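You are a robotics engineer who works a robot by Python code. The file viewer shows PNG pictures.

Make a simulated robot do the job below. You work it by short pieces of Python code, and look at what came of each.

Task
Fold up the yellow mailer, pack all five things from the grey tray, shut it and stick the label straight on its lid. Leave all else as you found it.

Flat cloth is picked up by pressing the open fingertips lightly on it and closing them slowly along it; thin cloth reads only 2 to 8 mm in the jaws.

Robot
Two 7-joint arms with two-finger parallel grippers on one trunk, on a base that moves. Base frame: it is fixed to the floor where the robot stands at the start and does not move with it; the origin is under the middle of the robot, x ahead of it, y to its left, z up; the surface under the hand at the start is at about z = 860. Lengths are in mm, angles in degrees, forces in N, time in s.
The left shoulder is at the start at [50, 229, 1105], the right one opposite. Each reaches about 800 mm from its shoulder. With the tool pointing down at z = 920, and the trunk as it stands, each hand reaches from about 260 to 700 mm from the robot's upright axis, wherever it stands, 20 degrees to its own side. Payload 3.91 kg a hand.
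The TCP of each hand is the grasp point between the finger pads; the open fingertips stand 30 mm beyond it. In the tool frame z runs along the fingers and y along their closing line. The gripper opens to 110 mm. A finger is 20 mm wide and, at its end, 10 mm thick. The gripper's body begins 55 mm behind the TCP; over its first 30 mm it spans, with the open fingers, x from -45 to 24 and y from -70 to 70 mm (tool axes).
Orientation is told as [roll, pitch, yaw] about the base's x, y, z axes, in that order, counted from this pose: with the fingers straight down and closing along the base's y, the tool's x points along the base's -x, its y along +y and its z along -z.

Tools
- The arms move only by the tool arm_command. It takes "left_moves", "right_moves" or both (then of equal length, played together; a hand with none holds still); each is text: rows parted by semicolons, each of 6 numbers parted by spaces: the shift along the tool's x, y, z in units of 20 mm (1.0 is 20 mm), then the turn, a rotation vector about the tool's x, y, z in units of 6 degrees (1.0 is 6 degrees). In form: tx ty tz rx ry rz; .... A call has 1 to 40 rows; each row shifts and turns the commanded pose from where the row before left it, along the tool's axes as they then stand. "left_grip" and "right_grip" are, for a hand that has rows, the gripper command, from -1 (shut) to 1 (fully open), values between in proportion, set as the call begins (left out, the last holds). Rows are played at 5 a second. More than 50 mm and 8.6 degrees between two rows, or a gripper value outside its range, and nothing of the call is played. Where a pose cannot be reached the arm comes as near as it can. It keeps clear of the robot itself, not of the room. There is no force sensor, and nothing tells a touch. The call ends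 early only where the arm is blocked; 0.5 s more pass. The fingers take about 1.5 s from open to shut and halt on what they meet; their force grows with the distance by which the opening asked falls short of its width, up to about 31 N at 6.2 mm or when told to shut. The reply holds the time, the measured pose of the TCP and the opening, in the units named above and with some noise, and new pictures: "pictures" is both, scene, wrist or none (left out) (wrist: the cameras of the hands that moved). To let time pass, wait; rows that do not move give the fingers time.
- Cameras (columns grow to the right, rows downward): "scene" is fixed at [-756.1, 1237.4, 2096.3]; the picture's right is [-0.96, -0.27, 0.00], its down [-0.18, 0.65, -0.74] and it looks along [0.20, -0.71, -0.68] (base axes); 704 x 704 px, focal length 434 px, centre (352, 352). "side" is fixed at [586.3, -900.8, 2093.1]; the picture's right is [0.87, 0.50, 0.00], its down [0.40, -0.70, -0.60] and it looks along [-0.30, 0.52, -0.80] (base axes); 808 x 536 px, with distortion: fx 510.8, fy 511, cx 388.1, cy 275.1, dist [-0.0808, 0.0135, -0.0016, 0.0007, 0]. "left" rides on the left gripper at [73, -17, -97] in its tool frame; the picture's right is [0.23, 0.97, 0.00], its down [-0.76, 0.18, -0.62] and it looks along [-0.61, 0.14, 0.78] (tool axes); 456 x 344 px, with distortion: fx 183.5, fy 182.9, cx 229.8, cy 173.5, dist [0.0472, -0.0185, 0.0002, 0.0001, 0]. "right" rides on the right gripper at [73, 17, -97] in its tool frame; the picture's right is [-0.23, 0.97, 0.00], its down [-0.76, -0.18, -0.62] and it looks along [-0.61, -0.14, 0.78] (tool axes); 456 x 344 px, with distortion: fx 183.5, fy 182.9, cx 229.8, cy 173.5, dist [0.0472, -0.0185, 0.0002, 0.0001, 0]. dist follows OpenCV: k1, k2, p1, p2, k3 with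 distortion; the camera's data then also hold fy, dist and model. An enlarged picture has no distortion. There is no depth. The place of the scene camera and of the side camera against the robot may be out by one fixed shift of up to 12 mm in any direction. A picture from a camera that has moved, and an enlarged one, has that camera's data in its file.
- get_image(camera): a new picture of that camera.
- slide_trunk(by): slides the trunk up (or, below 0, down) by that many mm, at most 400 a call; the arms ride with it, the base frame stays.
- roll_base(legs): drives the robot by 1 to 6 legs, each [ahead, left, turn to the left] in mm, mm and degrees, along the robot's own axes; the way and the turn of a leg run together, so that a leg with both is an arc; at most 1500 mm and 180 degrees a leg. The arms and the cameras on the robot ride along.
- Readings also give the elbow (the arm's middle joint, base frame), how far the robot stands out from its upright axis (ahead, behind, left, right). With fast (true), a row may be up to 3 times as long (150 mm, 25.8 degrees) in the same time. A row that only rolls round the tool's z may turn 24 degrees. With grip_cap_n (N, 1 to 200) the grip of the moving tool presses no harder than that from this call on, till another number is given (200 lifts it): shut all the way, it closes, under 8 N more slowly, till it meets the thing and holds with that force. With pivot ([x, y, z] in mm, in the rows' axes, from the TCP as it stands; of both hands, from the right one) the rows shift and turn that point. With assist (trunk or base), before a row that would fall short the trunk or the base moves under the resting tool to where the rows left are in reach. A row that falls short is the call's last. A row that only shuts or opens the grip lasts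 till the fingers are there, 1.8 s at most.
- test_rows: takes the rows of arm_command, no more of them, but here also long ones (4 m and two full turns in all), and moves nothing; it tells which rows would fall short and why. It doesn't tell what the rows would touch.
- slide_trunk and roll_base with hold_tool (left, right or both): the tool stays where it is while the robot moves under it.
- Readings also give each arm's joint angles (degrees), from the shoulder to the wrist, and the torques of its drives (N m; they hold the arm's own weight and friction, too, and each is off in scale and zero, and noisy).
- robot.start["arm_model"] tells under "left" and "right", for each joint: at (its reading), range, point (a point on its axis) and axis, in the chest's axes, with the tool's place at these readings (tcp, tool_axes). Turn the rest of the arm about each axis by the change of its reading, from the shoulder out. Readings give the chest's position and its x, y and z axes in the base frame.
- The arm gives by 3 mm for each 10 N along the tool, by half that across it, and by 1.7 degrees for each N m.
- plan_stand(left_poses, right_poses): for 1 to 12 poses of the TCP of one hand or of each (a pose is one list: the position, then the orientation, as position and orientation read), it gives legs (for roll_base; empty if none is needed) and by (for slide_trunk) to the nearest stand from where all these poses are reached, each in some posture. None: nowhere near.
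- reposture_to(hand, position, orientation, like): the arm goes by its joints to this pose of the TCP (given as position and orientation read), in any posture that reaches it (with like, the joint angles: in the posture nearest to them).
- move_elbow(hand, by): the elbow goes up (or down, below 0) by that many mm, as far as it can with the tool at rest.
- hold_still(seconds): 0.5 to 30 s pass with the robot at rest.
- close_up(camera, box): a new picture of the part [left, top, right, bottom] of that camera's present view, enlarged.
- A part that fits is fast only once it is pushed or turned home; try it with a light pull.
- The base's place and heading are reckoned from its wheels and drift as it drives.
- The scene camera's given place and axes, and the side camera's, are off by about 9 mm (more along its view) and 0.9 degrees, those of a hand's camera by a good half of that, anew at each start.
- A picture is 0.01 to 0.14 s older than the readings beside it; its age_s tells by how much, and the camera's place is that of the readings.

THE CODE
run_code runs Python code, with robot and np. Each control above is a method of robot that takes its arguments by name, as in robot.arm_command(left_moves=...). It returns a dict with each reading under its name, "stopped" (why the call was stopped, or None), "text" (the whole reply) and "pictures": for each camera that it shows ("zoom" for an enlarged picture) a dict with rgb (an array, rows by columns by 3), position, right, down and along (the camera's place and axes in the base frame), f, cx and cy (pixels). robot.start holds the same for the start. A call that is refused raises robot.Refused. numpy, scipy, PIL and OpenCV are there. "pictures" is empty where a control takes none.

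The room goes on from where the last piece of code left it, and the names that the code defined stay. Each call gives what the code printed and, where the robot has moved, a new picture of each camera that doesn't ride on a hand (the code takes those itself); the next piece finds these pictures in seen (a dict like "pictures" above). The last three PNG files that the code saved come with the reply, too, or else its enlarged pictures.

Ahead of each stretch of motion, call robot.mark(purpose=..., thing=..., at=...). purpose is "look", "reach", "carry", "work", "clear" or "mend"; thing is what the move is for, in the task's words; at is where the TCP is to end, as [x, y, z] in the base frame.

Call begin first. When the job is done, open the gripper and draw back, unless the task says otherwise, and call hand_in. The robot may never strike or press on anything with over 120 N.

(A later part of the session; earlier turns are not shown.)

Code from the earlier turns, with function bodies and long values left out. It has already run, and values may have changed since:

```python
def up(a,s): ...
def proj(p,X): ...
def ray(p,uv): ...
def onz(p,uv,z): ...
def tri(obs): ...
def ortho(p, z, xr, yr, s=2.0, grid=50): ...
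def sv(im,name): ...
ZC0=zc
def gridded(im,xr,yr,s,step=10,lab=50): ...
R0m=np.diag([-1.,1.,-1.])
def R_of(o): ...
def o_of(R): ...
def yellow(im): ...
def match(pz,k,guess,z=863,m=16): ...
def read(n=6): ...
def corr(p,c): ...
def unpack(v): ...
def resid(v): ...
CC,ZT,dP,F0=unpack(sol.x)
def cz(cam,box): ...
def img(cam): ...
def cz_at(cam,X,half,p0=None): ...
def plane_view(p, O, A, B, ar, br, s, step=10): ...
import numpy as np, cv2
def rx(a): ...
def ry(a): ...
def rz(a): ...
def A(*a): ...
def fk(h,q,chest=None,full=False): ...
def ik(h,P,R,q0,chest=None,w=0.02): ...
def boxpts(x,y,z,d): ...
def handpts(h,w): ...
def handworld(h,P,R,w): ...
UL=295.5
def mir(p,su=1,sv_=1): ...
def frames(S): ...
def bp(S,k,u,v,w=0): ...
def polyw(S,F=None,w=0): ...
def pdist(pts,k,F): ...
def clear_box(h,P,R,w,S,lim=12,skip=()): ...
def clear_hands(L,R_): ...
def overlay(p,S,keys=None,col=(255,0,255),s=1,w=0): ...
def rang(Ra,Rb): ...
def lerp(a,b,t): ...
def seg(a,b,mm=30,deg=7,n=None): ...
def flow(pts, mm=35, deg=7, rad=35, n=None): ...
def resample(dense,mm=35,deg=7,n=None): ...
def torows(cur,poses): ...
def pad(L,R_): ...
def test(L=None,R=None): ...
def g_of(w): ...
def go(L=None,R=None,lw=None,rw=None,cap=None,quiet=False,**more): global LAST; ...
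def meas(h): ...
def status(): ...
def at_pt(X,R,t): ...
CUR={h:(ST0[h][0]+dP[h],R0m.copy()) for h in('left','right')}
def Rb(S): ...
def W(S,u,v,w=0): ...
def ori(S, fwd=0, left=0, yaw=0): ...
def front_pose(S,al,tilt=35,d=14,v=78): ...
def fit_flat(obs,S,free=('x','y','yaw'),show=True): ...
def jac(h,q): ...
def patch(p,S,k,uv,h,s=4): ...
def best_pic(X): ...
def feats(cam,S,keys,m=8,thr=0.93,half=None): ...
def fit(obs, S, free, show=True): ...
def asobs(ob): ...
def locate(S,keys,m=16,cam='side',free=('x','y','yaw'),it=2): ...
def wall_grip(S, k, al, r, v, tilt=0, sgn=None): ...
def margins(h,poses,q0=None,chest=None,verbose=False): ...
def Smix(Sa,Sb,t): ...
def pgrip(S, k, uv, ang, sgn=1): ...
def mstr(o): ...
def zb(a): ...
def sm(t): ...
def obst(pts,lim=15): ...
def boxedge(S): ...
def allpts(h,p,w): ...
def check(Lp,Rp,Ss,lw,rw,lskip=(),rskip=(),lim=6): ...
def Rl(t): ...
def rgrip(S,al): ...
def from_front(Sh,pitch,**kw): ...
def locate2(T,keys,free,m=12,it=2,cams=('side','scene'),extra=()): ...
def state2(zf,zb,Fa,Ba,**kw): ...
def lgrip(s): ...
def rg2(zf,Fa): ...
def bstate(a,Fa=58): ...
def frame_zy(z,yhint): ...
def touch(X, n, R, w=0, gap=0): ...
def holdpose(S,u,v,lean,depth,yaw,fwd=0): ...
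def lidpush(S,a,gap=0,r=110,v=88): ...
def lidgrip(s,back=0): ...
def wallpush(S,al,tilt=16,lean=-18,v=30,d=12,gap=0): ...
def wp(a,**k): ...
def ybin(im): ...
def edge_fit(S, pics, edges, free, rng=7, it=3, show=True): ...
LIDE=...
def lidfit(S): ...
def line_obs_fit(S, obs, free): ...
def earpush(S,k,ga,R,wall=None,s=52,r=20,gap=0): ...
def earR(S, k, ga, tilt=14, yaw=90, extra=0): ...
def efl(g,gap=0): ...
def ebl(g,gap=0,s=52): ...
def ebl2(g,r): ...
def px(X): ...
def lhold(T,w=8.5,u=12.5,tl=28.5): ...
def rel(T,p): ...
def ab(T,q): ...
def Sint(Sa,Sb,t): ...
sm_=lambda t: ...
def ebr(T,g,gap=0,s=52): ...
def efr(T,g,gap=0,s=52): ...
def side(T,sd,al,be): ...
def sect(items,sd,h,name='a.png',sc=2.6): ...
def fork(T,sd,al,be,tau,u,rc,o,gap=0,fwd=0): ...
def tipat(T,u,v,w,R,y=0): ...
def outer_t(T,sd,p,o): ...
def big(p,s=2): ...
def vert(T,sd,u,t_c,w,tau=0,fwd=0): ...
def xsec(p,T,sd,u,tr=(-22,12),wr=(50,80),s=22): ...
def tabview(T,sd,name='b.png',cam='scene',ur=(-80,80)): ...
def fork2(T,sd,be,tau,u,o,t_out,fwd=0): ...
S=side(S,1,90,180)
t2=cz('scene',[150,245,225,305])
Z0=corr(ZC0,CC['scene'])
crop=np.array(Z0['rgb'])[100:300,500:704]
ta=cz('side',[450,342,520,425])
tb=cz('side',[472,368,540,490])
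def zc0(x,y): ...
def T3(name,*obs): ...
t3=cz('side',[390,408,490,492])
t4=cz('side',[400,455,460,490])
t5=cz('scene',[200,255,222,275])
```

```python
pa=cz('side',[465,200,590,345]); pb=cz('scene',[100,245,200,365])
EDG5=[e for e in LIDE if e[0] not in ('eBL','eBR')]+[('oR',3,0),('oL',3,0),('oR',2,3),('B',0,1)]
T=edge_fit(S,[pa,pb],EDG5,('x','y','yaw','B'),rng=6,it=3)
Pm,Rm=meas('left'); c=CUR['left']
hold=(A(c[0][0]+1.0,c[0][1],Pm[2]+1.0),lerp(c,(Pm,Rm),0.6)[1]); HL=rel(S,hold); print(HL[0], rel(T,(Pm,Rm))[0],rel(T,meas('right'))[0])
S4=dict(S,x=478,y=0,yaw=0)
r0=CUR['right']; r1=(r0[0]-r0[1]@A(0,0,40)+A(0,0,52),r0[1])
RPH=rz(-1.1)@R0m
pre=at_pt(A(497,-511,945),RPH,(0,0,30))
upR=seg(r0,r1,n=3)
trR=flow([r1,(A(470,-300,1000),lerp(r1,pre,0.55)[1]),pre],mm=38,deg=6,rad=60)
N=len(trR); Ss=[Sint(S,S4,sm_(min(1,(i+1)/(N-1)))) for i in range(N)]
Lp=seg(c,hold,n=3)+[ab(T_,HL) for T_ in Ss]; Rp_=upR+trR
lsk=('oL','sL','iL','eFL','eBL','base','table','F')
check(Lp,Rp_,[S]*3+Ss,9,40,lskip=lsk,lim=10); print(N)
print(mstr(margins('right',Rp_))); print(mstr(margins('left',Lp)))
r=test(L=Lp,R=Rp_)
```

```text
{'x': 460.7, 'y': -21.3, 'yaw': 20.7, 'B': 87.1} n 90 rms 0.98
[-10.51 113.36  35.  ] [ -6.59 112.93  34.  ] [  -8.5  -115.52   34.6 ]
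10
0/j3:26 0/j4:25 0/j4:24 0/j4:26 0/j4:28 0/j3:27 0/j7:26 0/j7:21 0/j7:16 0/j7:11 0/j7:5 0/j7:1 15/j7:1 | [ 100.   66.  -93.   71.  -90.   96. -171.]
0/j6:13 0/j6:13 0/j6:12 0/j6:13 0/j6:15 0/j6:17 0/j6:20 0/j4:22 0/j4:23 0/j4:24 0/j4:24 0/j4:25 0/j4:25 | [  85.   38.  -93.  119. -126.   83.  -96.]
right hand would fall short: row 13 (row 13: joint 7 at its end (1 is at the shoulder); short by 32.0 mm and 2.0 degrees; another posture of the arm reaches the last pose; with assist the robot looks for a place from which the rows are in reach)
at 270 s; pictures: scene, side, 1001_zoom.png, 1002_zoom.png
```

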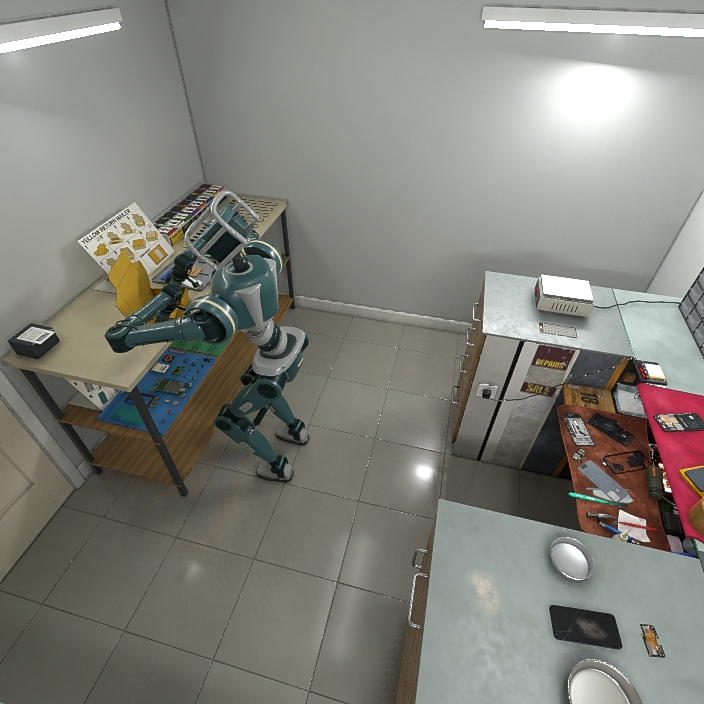

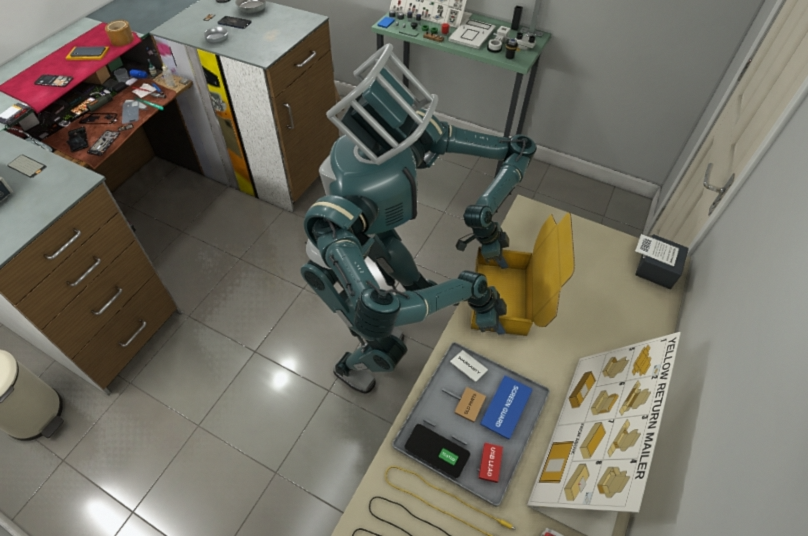

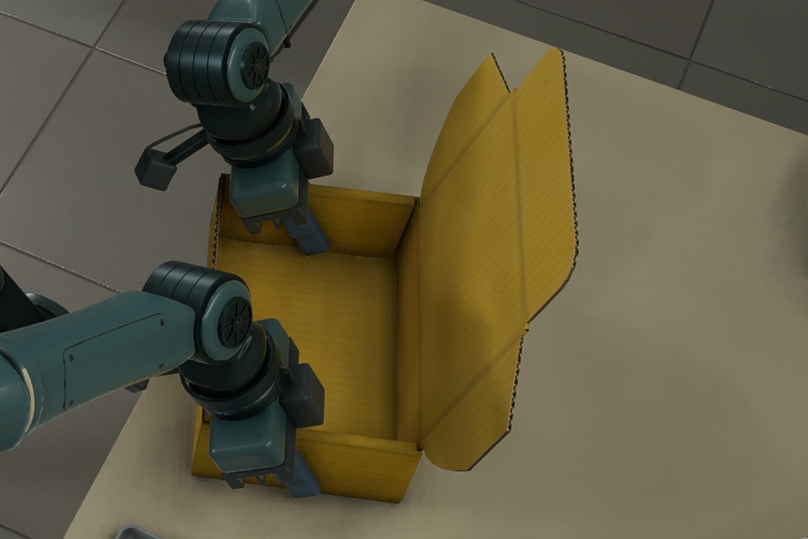

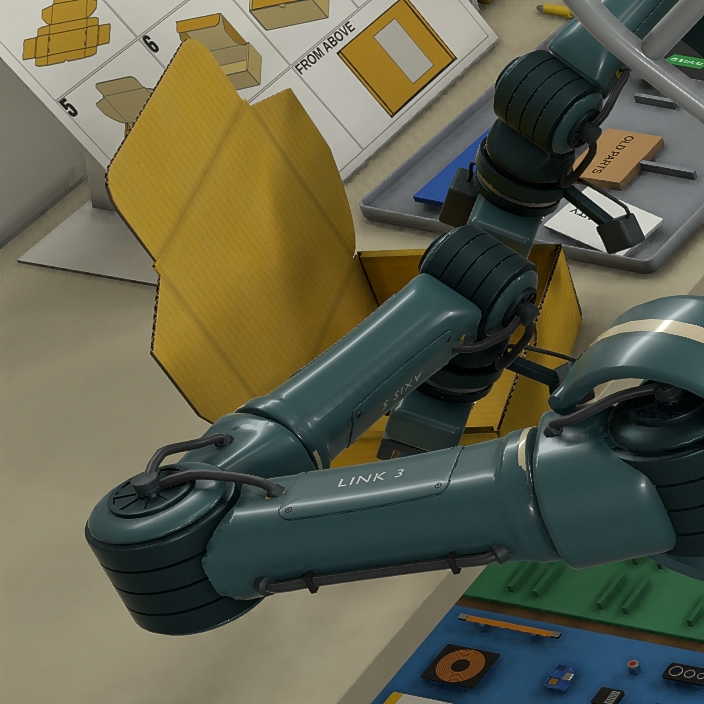

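```python
RG=rz(-91)@R0m
pre=at_pt(A(604.3,-312,922),RG,(0,0,30))
upR=seg(r0,r1,n=3)
trR=flow([r1,(A(500,-275,990),lerp(r1,pre,0.55)[1]),(pre[0]+A(-25,0,25),lerp(r1,pre,0.9)[1]),pre],mm=38,deg=8.2,rad=50)
N=len(trR); Ss=[Sint(S,S4,sm_(min(1,(i+1)/(N-2)))) for i in range(N)]
Lp=seg(c,hold,n=3)+[ab(T_,HL) for T_ in Ss]; Rp_=upR+trR
check(Lp[:3],Rp_[:3],[S]*3,9,60,lskip=lsk,lim=10); print(N)
check(Lp[3:],Rp_[3:],Ss,9,90,lskip=lsk,lim=22)
print(mstr(margins('right',Rp_)))
r=test(L=Lp,R=Rp_+[at_pt(A(604.3,-312,866),RG,(0,0,30))])
```

```text
14
0/j3:26 0/j4:25 0/j4:24 0/j4:25 0/j4:26 0/j3:28 0/j3:27 0/j3:27 0/j3:26 0/j3:26 0/j3:26 0/j3:25 0/j3:25 0/j3:26 0/j3:26 0/j3:26 0/j3:27 | [ 107.   32. -120.   54.  -66.   82.  -72.]
every row is in reach
at 270 s; pictures: scene, side
```

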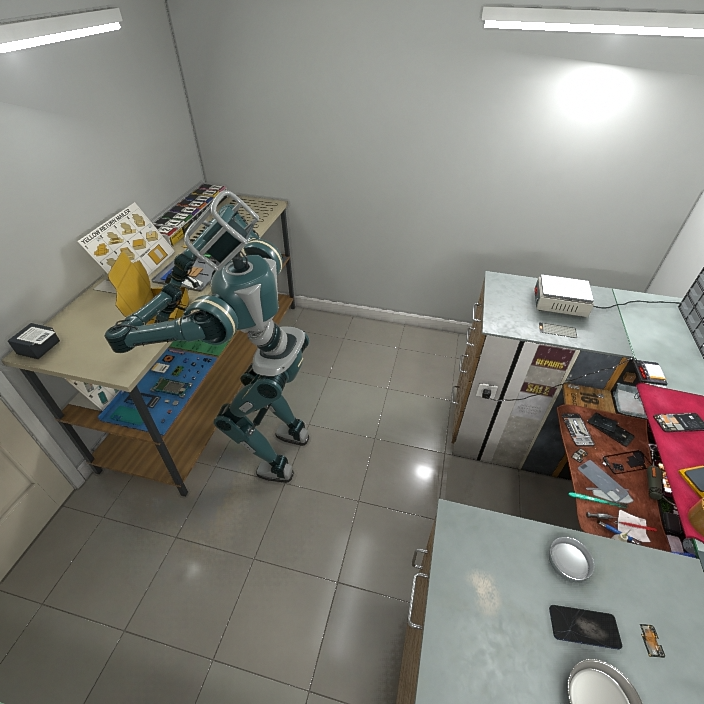

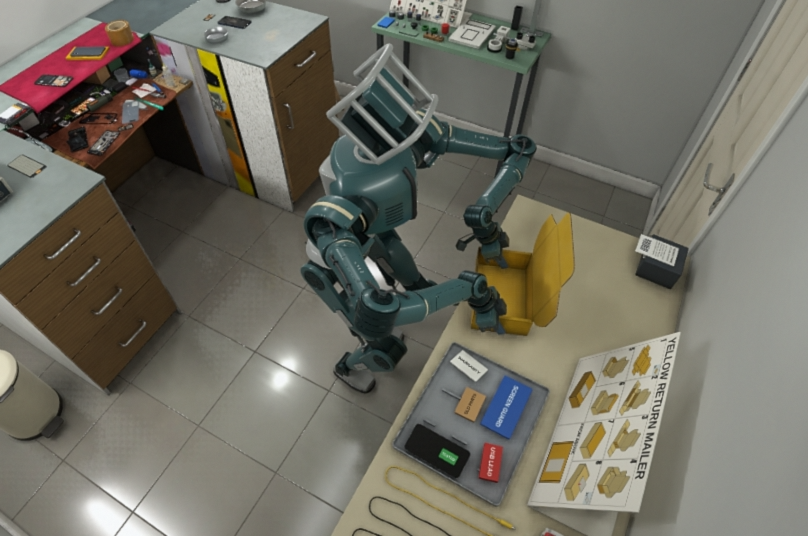

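```python
robot.mark(purpose='reach',thing='screen guard (left hand squares the mailer on the table)',at=[604,-312,896])
go(L=Lp,R=Rp_,lw=0,rw=92,cap=200)
S=dict(S4)
prr=img('right'); p1=cz('side',[430,200,620,380])
sv(overlay(p1,S,w=-3),'a.png'); sv(up(prr['rgb'],2),'b.png'); sv(tabview(S,-1,ur=(-10,80)),'c.png')
```

```text
left at [466.7 112.2 897.2] [ -0.1 -30.1   0.6] off [-0.8 -1.2  0.1] [0.1 0.  0.2] w 9.1 q [  85   38  -93  119 -126   83  -96] tq [15.2, -0.17, 5.19, 1.56, -0.81, -0.01, 0.09]
right at [ 605.4 -312.2  951.5] [ -0.1   0.1 -91. ] off [ 1.1 -0.2 -0.5] [0.1 0.1 0. ] w 92.0 q [ 107   32 -120   53  -66   82  -73] tq [15.21, -1.71, 4.51, -2.32, -0.04, -0.03, 0.09]
t 273.7 chest [-0.3, 0.3, 1104.5]
at 274 s; pictures: scene, side, a.png, b.png, c.png
```

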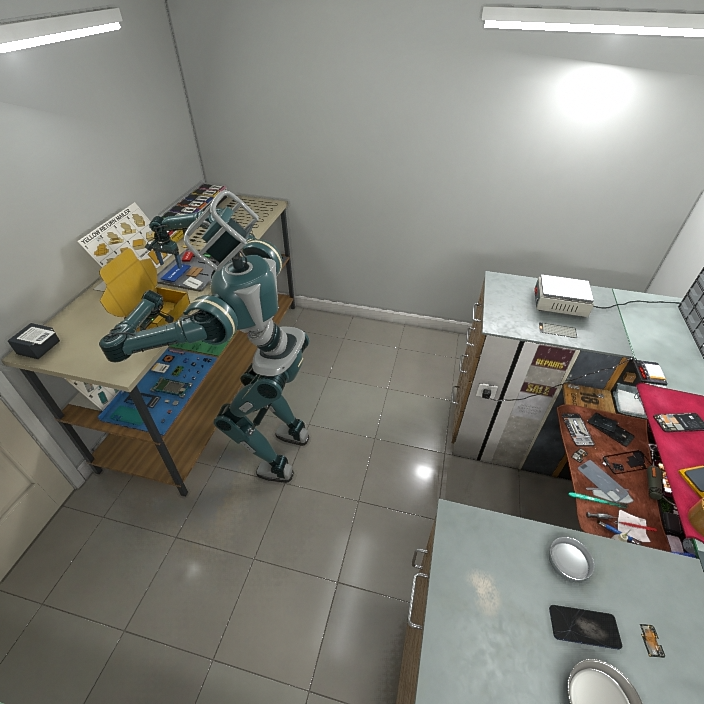

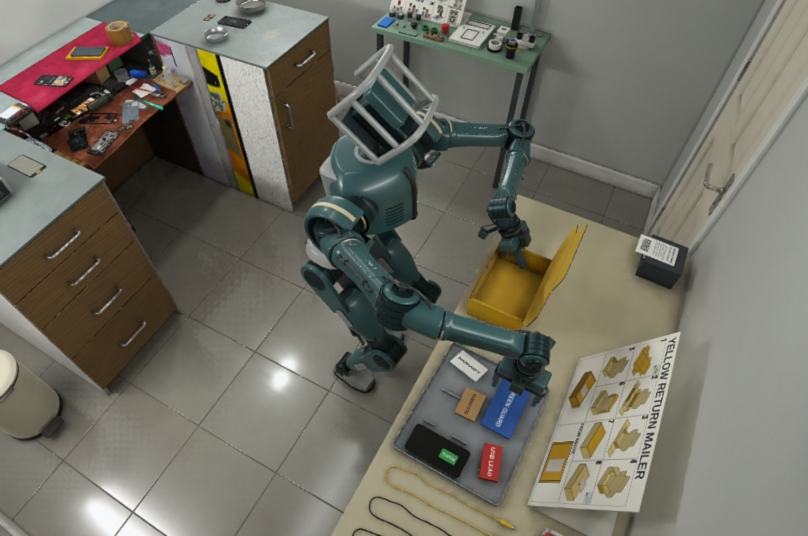

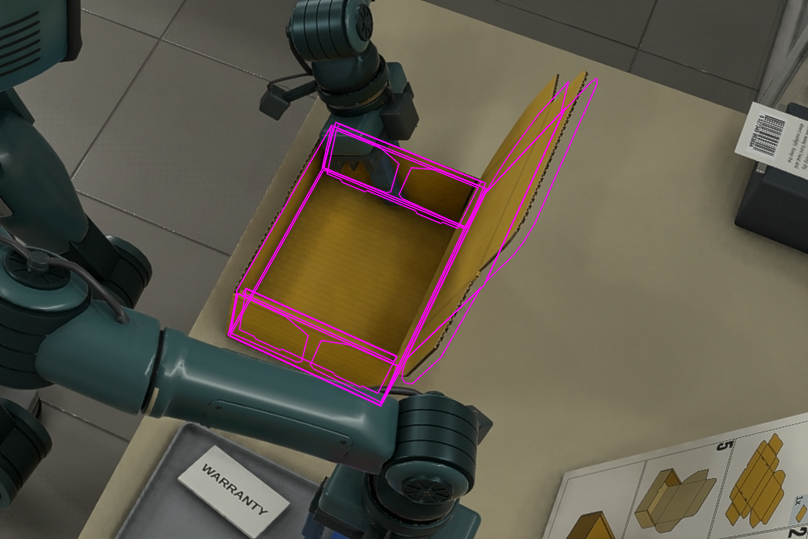

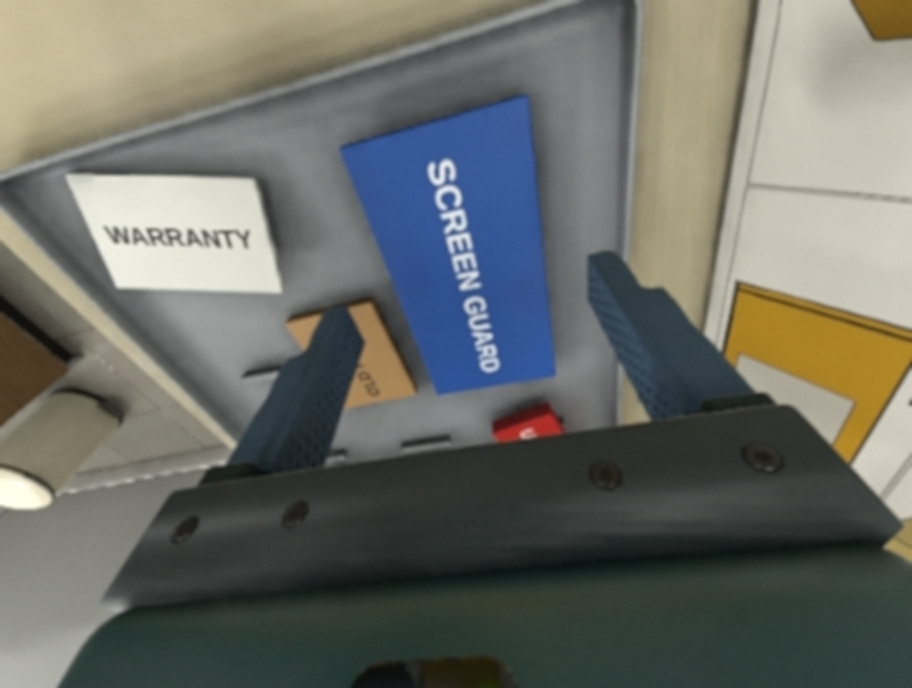

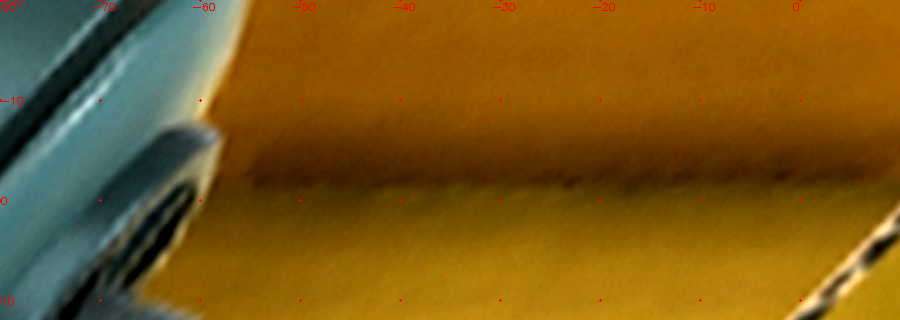

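```python
hz=cz('right',[20,30,300,235]); sv(up(hz['rgb'],2),'a.png')
s1=cz('scene',[165,245,215,292]); sv(s1['rgb'],'b.png')
hz2=cz('right',[160,35,280,125]); sv(up(hz2['rgb'],2),'c.png')
```

```text
at 274 s; pictures: a.png, b.png, c.png
```

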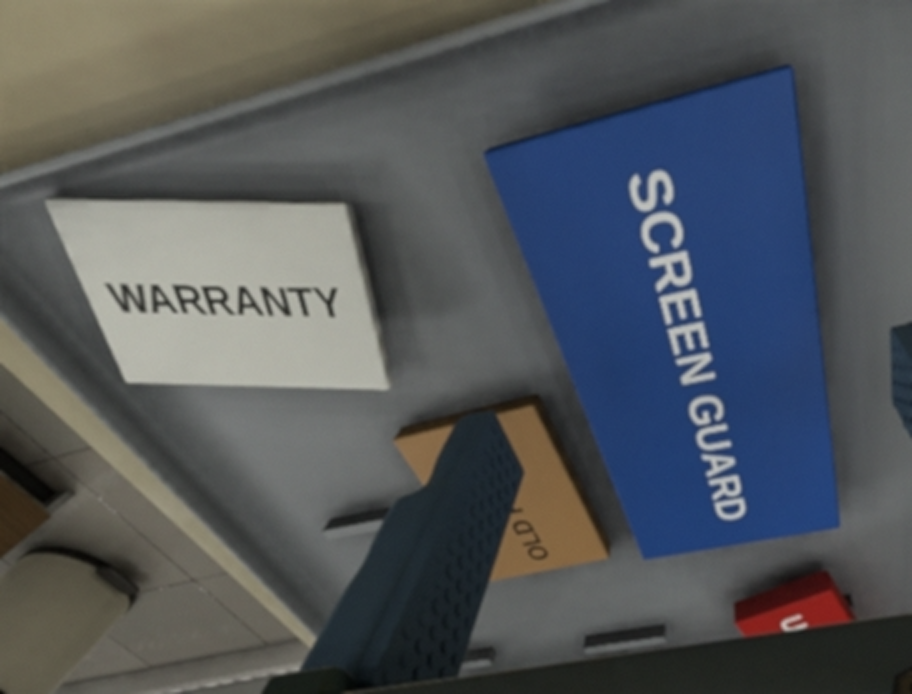

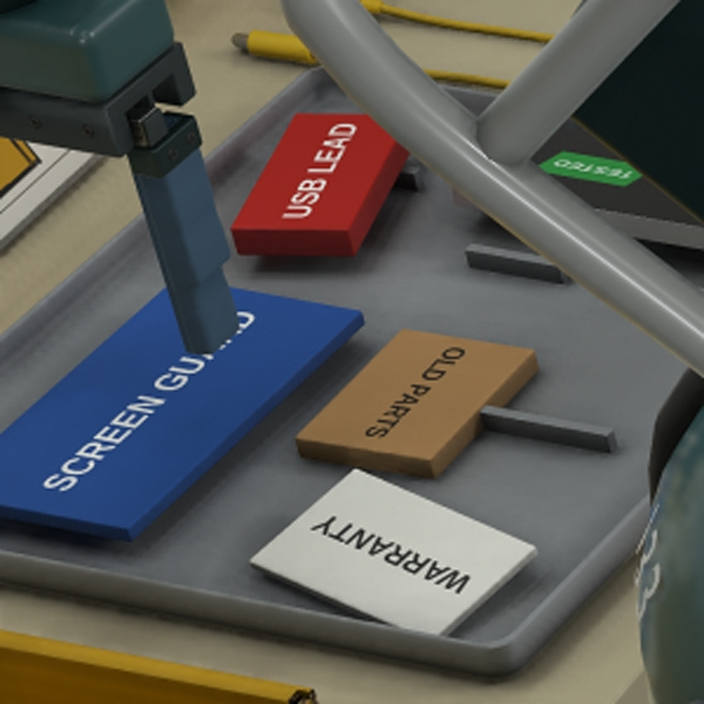

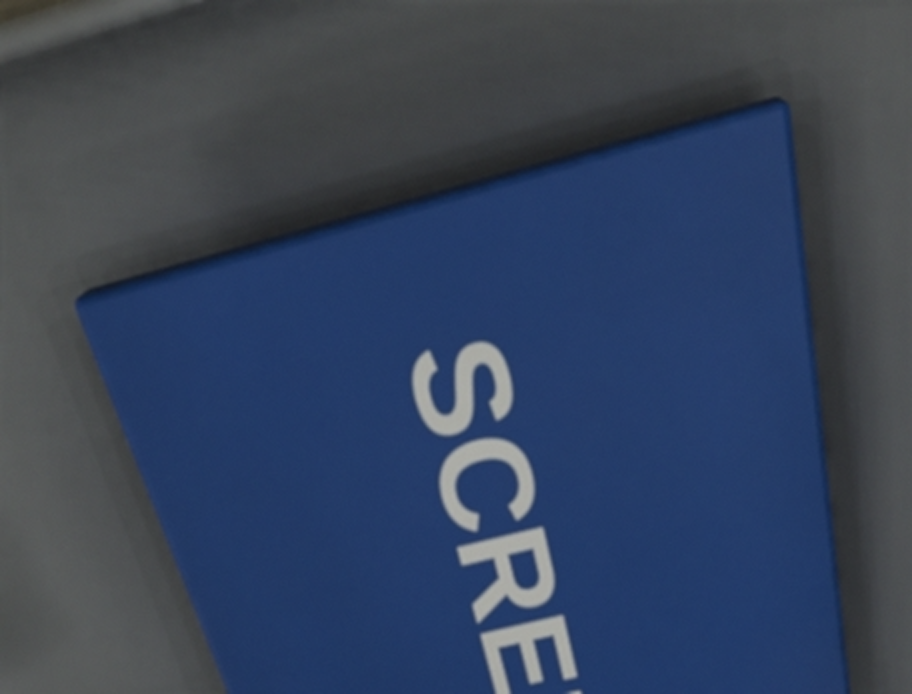

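```python
H=lambda x,y:(hz,A(x,y)/2)
print('guard')
g1=T3('near-left',(tb,A(394,32)),(s1,A(130,528)),H(485,154)); g2=T3('far-left',(tb,A(515,93)),H(792,68)); g3=T3('far-right',(tb,A(418,309)),H(839,527)); g4=T3('near-right',(tb,A(290,240)),(s1,A(362,311)),H(644,558))
def thick(p,top,px_):
    d=ray(p,px_); o=np.asarray(p['position']); t=((top-o)[:2]@d[:2])/(d[:2]@d[:2]); return round(top[2]-(o+d*t)[2],1)
print('thick',thick(s1,g1,A(133,541)),thick(s1,g4,A(365,323)))
print('warranty')
w0=T3('near-left',(ta,A(259,52)),H(46,201)); w2=T3('far-left',(ta,A(421,177)),(s1,A(250,561)),H(347,204)); w1=T3('far-right',(ta,A(342,253)),(s1,A(355,468)),H(387,390)); w3=T3('near-right',(ta,A(178,123)),(s1,A(537,548)),H(127,382))
print('thick',thick(s1,w2,A(252,567)),thick(s1,w3,A(538,555)))
print('old parts')
o1=T3('near-left',(ta,A(285,289)),(s1,A(433,459)),H(394,439)); o2=T3('far-left',(ta,A(408,349)),(s1,A(296,437)),H(535,403)); o3=T3('far-right',(ta,A(334,512)),(s1,A(403,329)),H(607,559)); o4=T3('near-right',(ta,A(208,449)),(s1,A(536,349)))
print('thick',thick(s1,o1,A(437,477)),thick(s1,o2,A(300,456)))
print('usb')
u1=T3('near-left',(tb,A(310,324)),(s1,A(349,231)),H(736,622)); u2=T3('far-left',(tb,A(389,344)),(s1,A(232,228))); u3=T3('far-right',(tb,A(371,497)),(s1,A(296,114))); u4=onz(tb,A(287,480),u1[2]); print(u4)
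print('thick',thick(s1,u1,A(354,256)),thick(s1,u2,A(238,253)))
print('phone sticker'); T3('far-left',(t3,proj(t3,A(552,-501,877))),(s1,A(541,168))); T3('near-left',(t3,proj(t3,A(512,-500.3,877))),(s1,A(626,186)))
print('floor at rib', onz(s1,A(613,451),862), T3('rib A top',(ta,A(132,298)),(s1,A(611,433))))
```

```text
guard
near-left [ 566.6 -254.5  876.8] [1.8 0.9 2. ]
far-left [ 642.7 -256.8  883. ] [0.2 0.2]
far-right [ 640.7 -402.8  879.5] [0. 0.]
near-right [ 564.3 -401.7  877.2] [1.  1.  1.5]
thick 6.3 6.1
warranty
near-left [ 441.1 -236.9  867.8] [1.9 1.9]
far-left [ 522.6 -257.1  869.8] [1.9 0.8 2.2]
far-right [ 508.9 -307.5  879.3] [1.4 1.2 1.9]
near-right [ 426.7 -286.6  874.9] [1.6 0.8 1.9]
thick 3.3 3.7
old parts
near-left [ 494.6 -329.6  871.4] [1.6 0.9 1.7]
far-left [ 547.8 -328.1  871.6] [1.5 0.6 1.7]
far-right [ 548.8 -402.4  872.6] [0.6 1.5 1.7]
near-right [ 495.7 -403.1  871.6] [0.2 0.2]
thick 8.3 8.5
usb
near-left [ 592.7 -441.9  882.8] [0.8 1.4 1.7]
far-left [ 633.9 -429.9  882.3] [0.1 0.1]
far-right [ 656.  -509.1  882.2] [0.2 0.2]
[ 614.37 -523.25  882.81]
thick 12.0 10.5
phone sticker
far-left [ 550.8 -503.   880.4] [1.7 1.7]
near-left [ 512.3 -501.3  880.3] [0. 0.]
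rib A top [ 442.4 -361.8  871.2] [0.6 0.6]
floor at rib [ 444.38 -363.96  862.  ] [ 442.44 -361.83  871.22]
at 274 s; pictures: none, as the robot has not moved
```

```python
def tipz(x,y,z,R): return at_pt(A(x,y,z),R,(0,0,30))
gp=tipz(603.8,-312,869.5,RG)
dnR=seg(CUR['right'],gp,n=3)
def tuckgrip(T,ga,v=82,d=40): return pgrip(dict(T,tuck=ga),'tuck',(UL+d,v),-90,1)
wait=tuckgrip(S,0,v=140)
l0=CUR['left']; l1=(l0[0]-l0[1]@A(0,0,40)+A(0,0,52),l0[1])
lm=at_pt(W(S,25,165,225),lerp(l1,wait,0.65)[1],(0,0,30))
upL=seg(l0,l1,n=3); trL=flow([l1,lm,wait],mm=30,deg=8.2,rad=50)
RB=Rb(S)@rz(-90)@R0m
pl_=at_pt(W(S,2,15,1.5),RB,(0,0,30))
carry=flow([gp,tipz(602,-312,915,RG),tipz(500,-275,966,RG),tipz(482,-150,972,RB),at_pt(W(S,2,15,104),RB,(0,0,30)),at_pt(W(S,2,15,25),RB,(0,0,30))],mm=38,deg=8,rad=45)
print(len(trL),len(carry))
check(upL,dnR,S,40,92,lskip=lsk,lim=10)
check(trL,carry,S,40,77,lim=14)
print(mstr(margins('left',upL+trL+[tuckgrip(S,g) for g in (0,20,40,60,80,100,120)])))
r=test(L=upL+trL+[tuckgrip(S,g) for g in (0,20,40,60,80,100,110,120,130)])
r=test(R=dnR+carry+[pl_])
```

```text
18 14
1 [('r', [], [('tray', 3)])]
2 [('r', [], [('tray', 0)])]
0/j4:23 0/j4:21 0/j4:20 0/j4:24 0/j6:25 0/j6:25 0/j6:25 0/j6:24 0/j6:23 0/j6:22 0/j6:21 0/j6:21 0/j6:20 0/j6:20 0/j6:21 0/j6:22 0/j6:23 0/j6:25 0/j6:28 0/j6:31 0/j6:35 0/j6:43 0/j6:45 0/j6:46 0/j6:47 0/j7:37 0/j7:17 0/j7:1 | [  53.   28.  -27.   75.  -55.   75. -171.]
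every row is in reach
every row is in reach
at 274 s; pictures: scene, side
```

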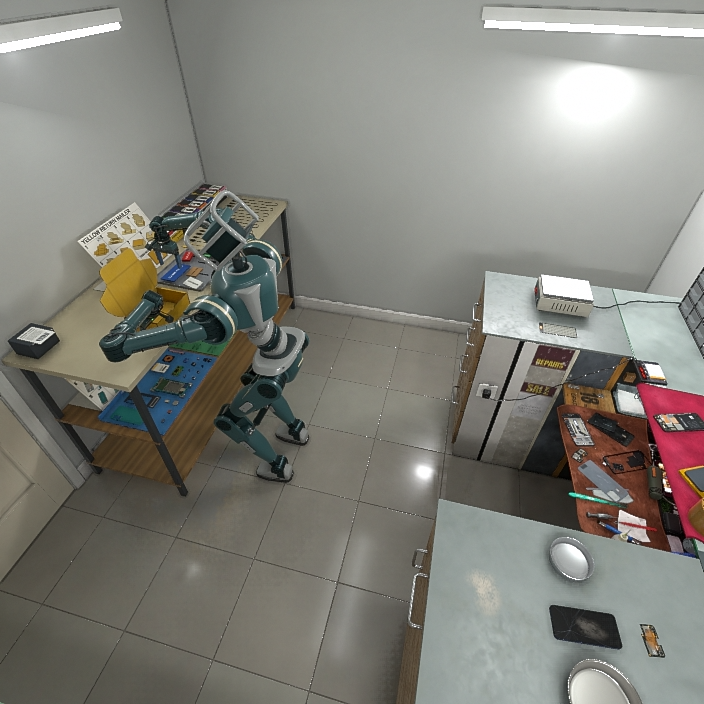

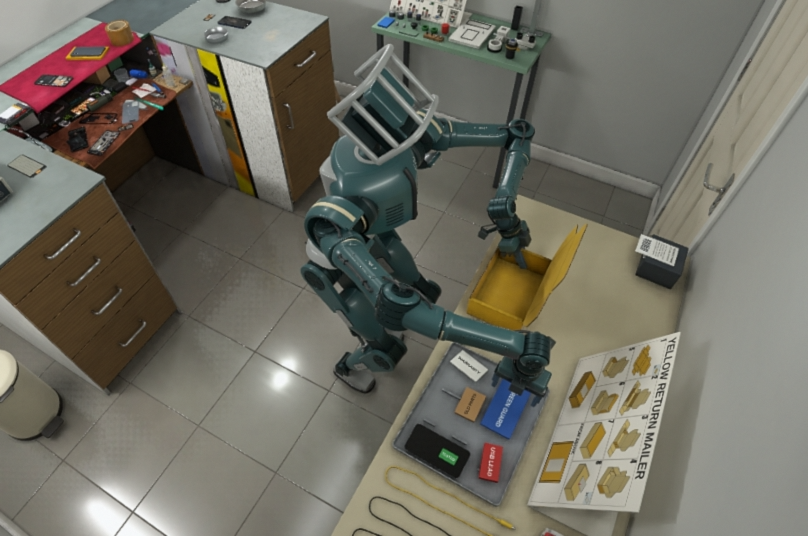

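```python
robot.mark(purpose='reach',thing='screen guard',at=list(gp[0].round()))
go(L=upL,R=dnR,lw=40,quiet=True)
go(R=[gp],rw=0,cap=15)
pa=cz('side',[455,215,600,345]); pb=cz('scene',[90,245,200,345])
def boxfit(S,pics,free=('x','y','yaw','lid'),rng=6,edges=None):
    return edge_fit(S,pics,edges or ([e for e in LIDE if e[0] not in ('eBL','eBR')]+[('oR',3,0),('oL',3,0),('oR',2,3),('oR',0,1),('oL',0,1),('oL',2,3),('B',0,1),('F',0,1)]),free,rng=rng,it=3)
T=boxfit(S,[pa,pb])
sv(overlay(pa,T,w=-3),'a.png'); sv(up(img('right')['rgb'],2),'b.png'); sv(tabview(T,1,cam='side'),'c.png')
```

```text
left at [447.8 112.2 982.4] [ -0.1 -30.1   0.6] off [ 0.4 -1.1 -1.3] [0.1 0.  0.2] w 40.1 q [  94   39  -85  123 -114   91  -96] tq [14.08, 0.31, 4.79, 0.7, -0.69, 0.0, 0.08]
right at [ 606.  -312.7  900. ] [  0.    0.1 -90.9] off [ 2.2 -0.7  0.5] [ 0.1 -0.   0.1] w 76.3 q [ 102   32 -120   54  -67   77  -73] tq [15.41, -1.19, 4.57, -2.7, 0.01, 0.02, 0.03]
t 275.9 chest [-0.1, 0.4, 1104.5]
{'x': 473.8, 'y': -0.7, 'yaw': 1.2, 'lid': -10.5} n 108 rms 1.23
at 276 s; pictures: scene, side, a.png, b.png, c.png
```

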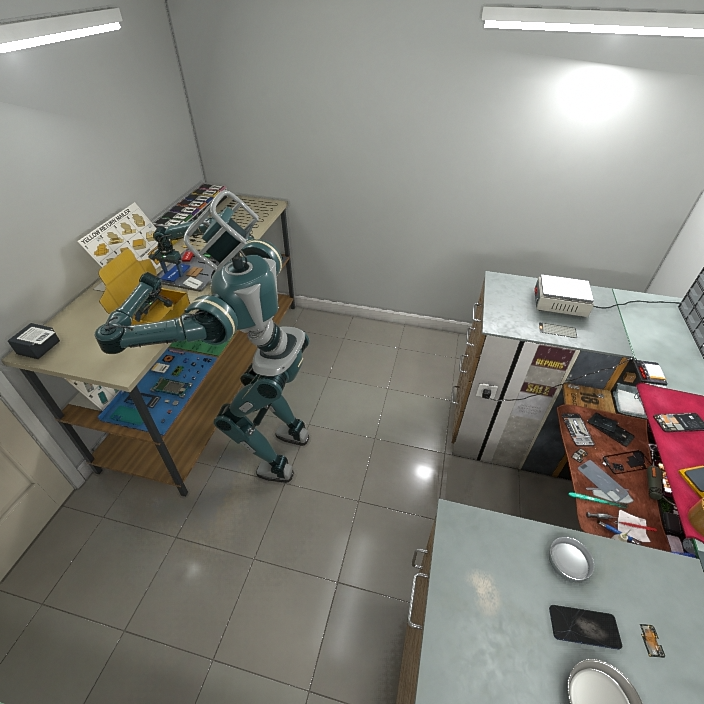

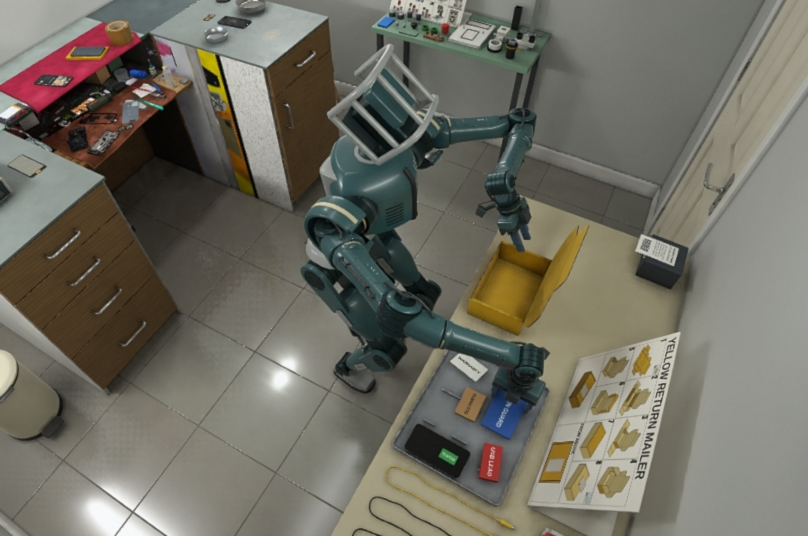

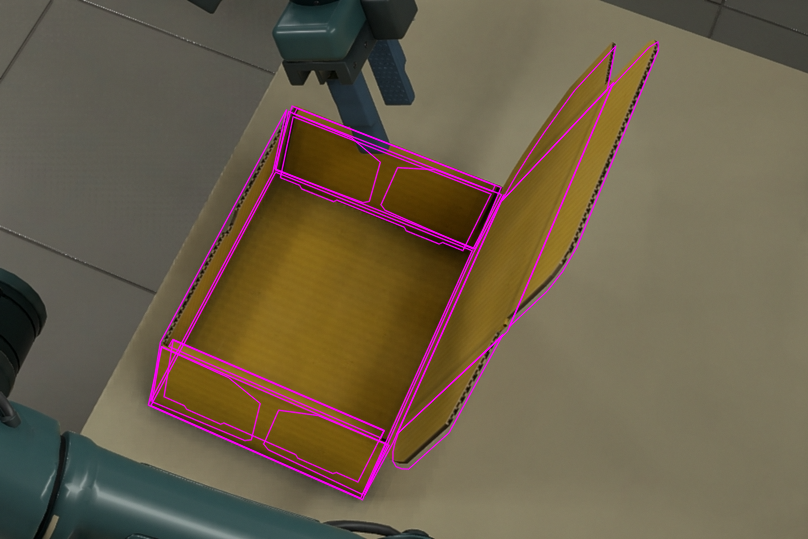

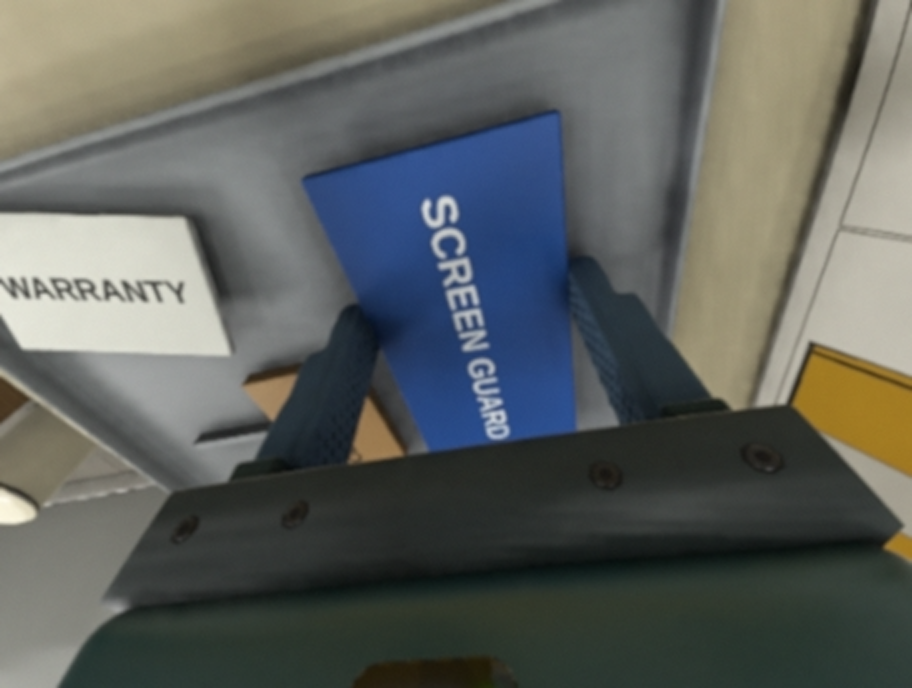

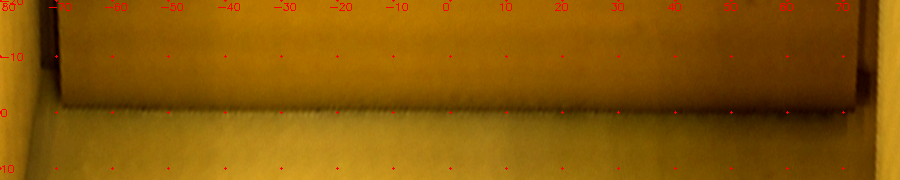

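```python
S=dict(T)
RB=Rb(S)@rz(-90)@R0m
wait=tuckgrip(S,0,v=142)
lm=at_pt(W(S,25,170,225),lerp(CUR['left'],wait,0.65)[1],(0,0,30))
trL=flow([CUR['left'],lm,wait],mm=30,deg=8.2,rad=50)
carry=flow([gp,tipz(602,-312,915,RG),tipz(500,-275,966,RG),tipz(478,-150,972,RB),at_pt(W(S,2,15,104),RB,(0,0,30)),at_pt(W(S,2,15,22),RB,(0,0,30))],mm=34,deg=8,rad=45)
carry+=[at_pt(W(S,2,15,w),RB,(0,0,30)) for w in (8,1.2)]
check(trL,carry,S,40,77,rskip=('base','table'),lim=12)
robot.mark(purpose='carry',thing='screen guard',at=list(carry[-1][0].round()))
go(L=trL,R=carry)
sv(cz('side',[455,215,600,345])['rgb'],'a.png'); sv(up(img('right')['rgb'],2),'b.png')
s2=cz('scene',[185,245,225,285]); sv(s2['rgb'],'c.png')
```

```text
left at [ 595.8  173.4 1115.1] [  90.2   76.5 -178.5] off [ 1.6 -0.4  0.3] [-0.  -0.1  0.1] w 40.1 q [ 76  38 -57  56 -26  77 -63] tq [17.41, 2.29, 4.34, 3.95, 1.26, -0.32, -0.02]
right at [474.6  13.  896. ] [ -0.2  -0.4 -88.7] off [-0.9 -1.3  2.7] [-0.4  0.2  0.1] w 76.2 q [ 108    5 -119   81  -66   68  -24] tq [12.66, 1.84, 4.78, -2.26, 0.07, -0.11, 0.0]
t 280.2 chest [0.2, -0.3, 1106.0]
at 280 s; pictures: scene, side, a.png, b.png, c.png
```

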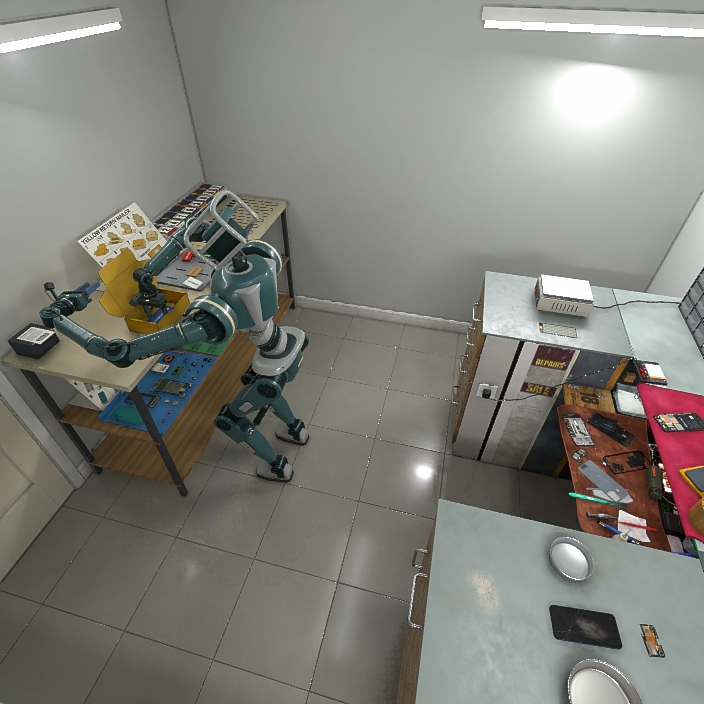

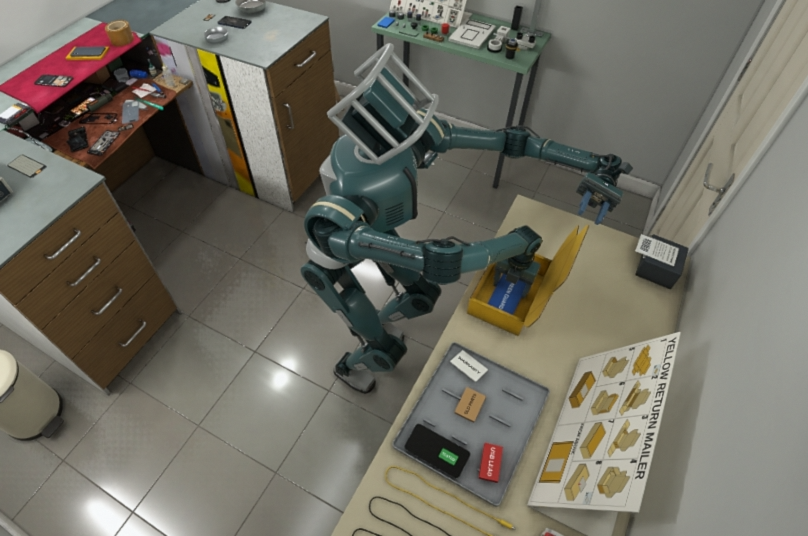

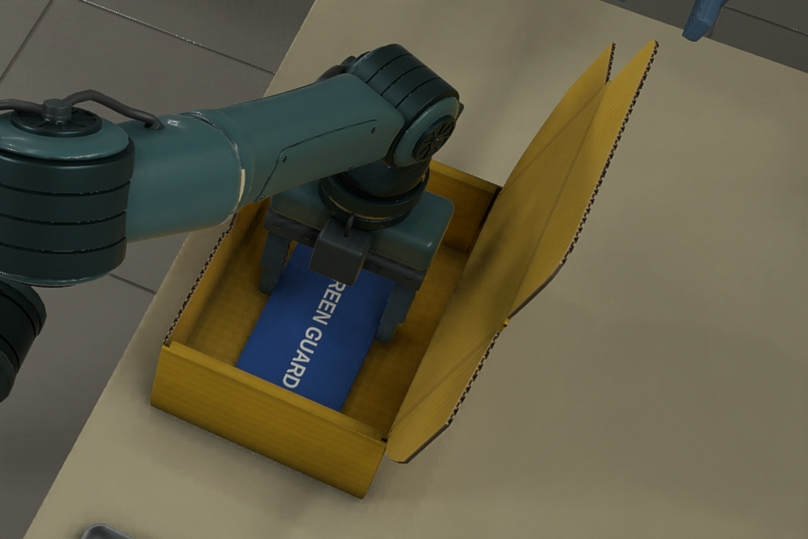

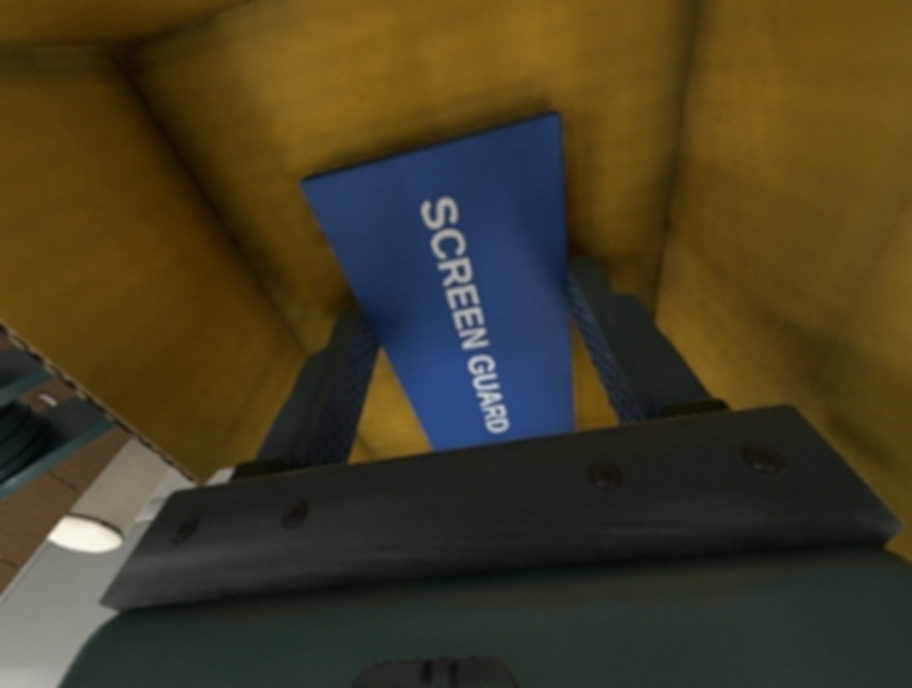

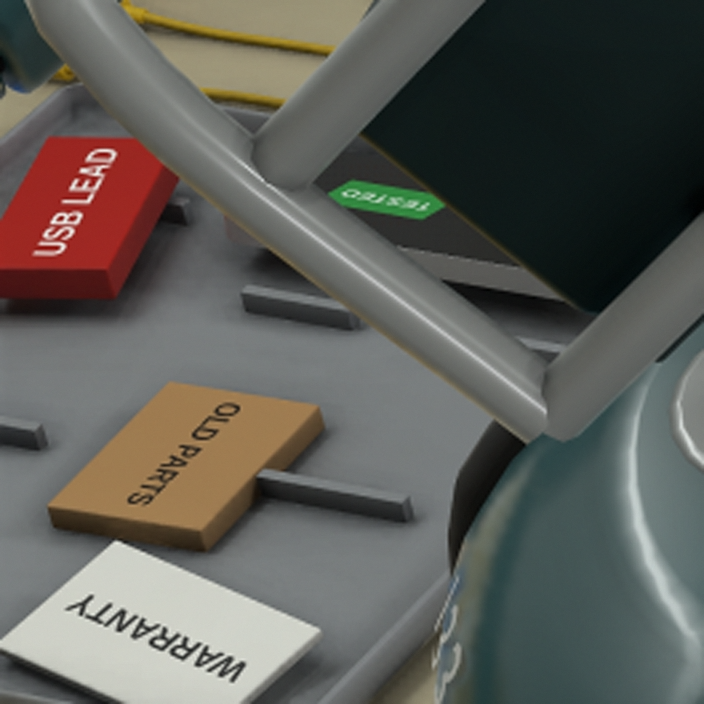

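```python
RP=rz(-181.1)@R0m
pre=tipz(497,-512,918,RP); c=CUR['right']
tr=flow([c,at_pt(W(S,0,12,100),RB,(0,0,30)),tipz(470,-160,985,rz(-112)@R0m),tipz(490,-450,965,rz(-172)@R0m),pre],mm=42,deg=8.3,rad=50)
print(len(tr)); check(None,tr,S,40,88,lim=10,rskip=('base','table'))
print(mstr(margins('right',tr))); r=test(R=tr+[tipz(497,-505,868,RP)])
if 'every row' in r['text']:
    robot.mark(purpose='reach',thing='phone',at=[497,-505,900])
    go(R=tr,rw=88)
    prr=img('right'); sv(up(prr['rgb'],2),'a.png'); sv(cz('side',[455,235,570,345])['rgb'],'b.png')
```

```text
16
0/j2:28 0/j2:30 0/j3:32 0/j3:31 0/j3:29 0/j3:27 0/j3:24 0/j3:21 0/j3:19 0/j3:16 0/j3:14 0/j3:12 0/j3:11 0/j3:9 0/j3:8 0/j3:8 | [ 123.   59. -139.   67.  -67.   79.    0.]
every row is in reach
left at [ 594.4  175.5 1116.8] [  90.1   76.4 -178.5] off [0.2 1.7 2. ] [-0.   0.   0.2] w 40.1 q [ 76  38 -57  56 -26  77 -63] tq [18.11, 1.16, 4.58, 3.72, 1.32, -0.14, 0.03]
right at [ 498.8 -514.7  946.9] [ -0.2   0.  179. ] off [ 1.8 -2.7 -1.1] [ 0.2 -0.   0.1] w 88.2 q [ 115   62 -124   66  -75   84    1] tq [11.09, -4.81, 5.38, -1.77, -0.09, -0.08, 0.09]
t 284.0 chest [-0.1, 0.8, 1104.8]
at 284 s; pictures: scene, side, a.png, b.png
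```

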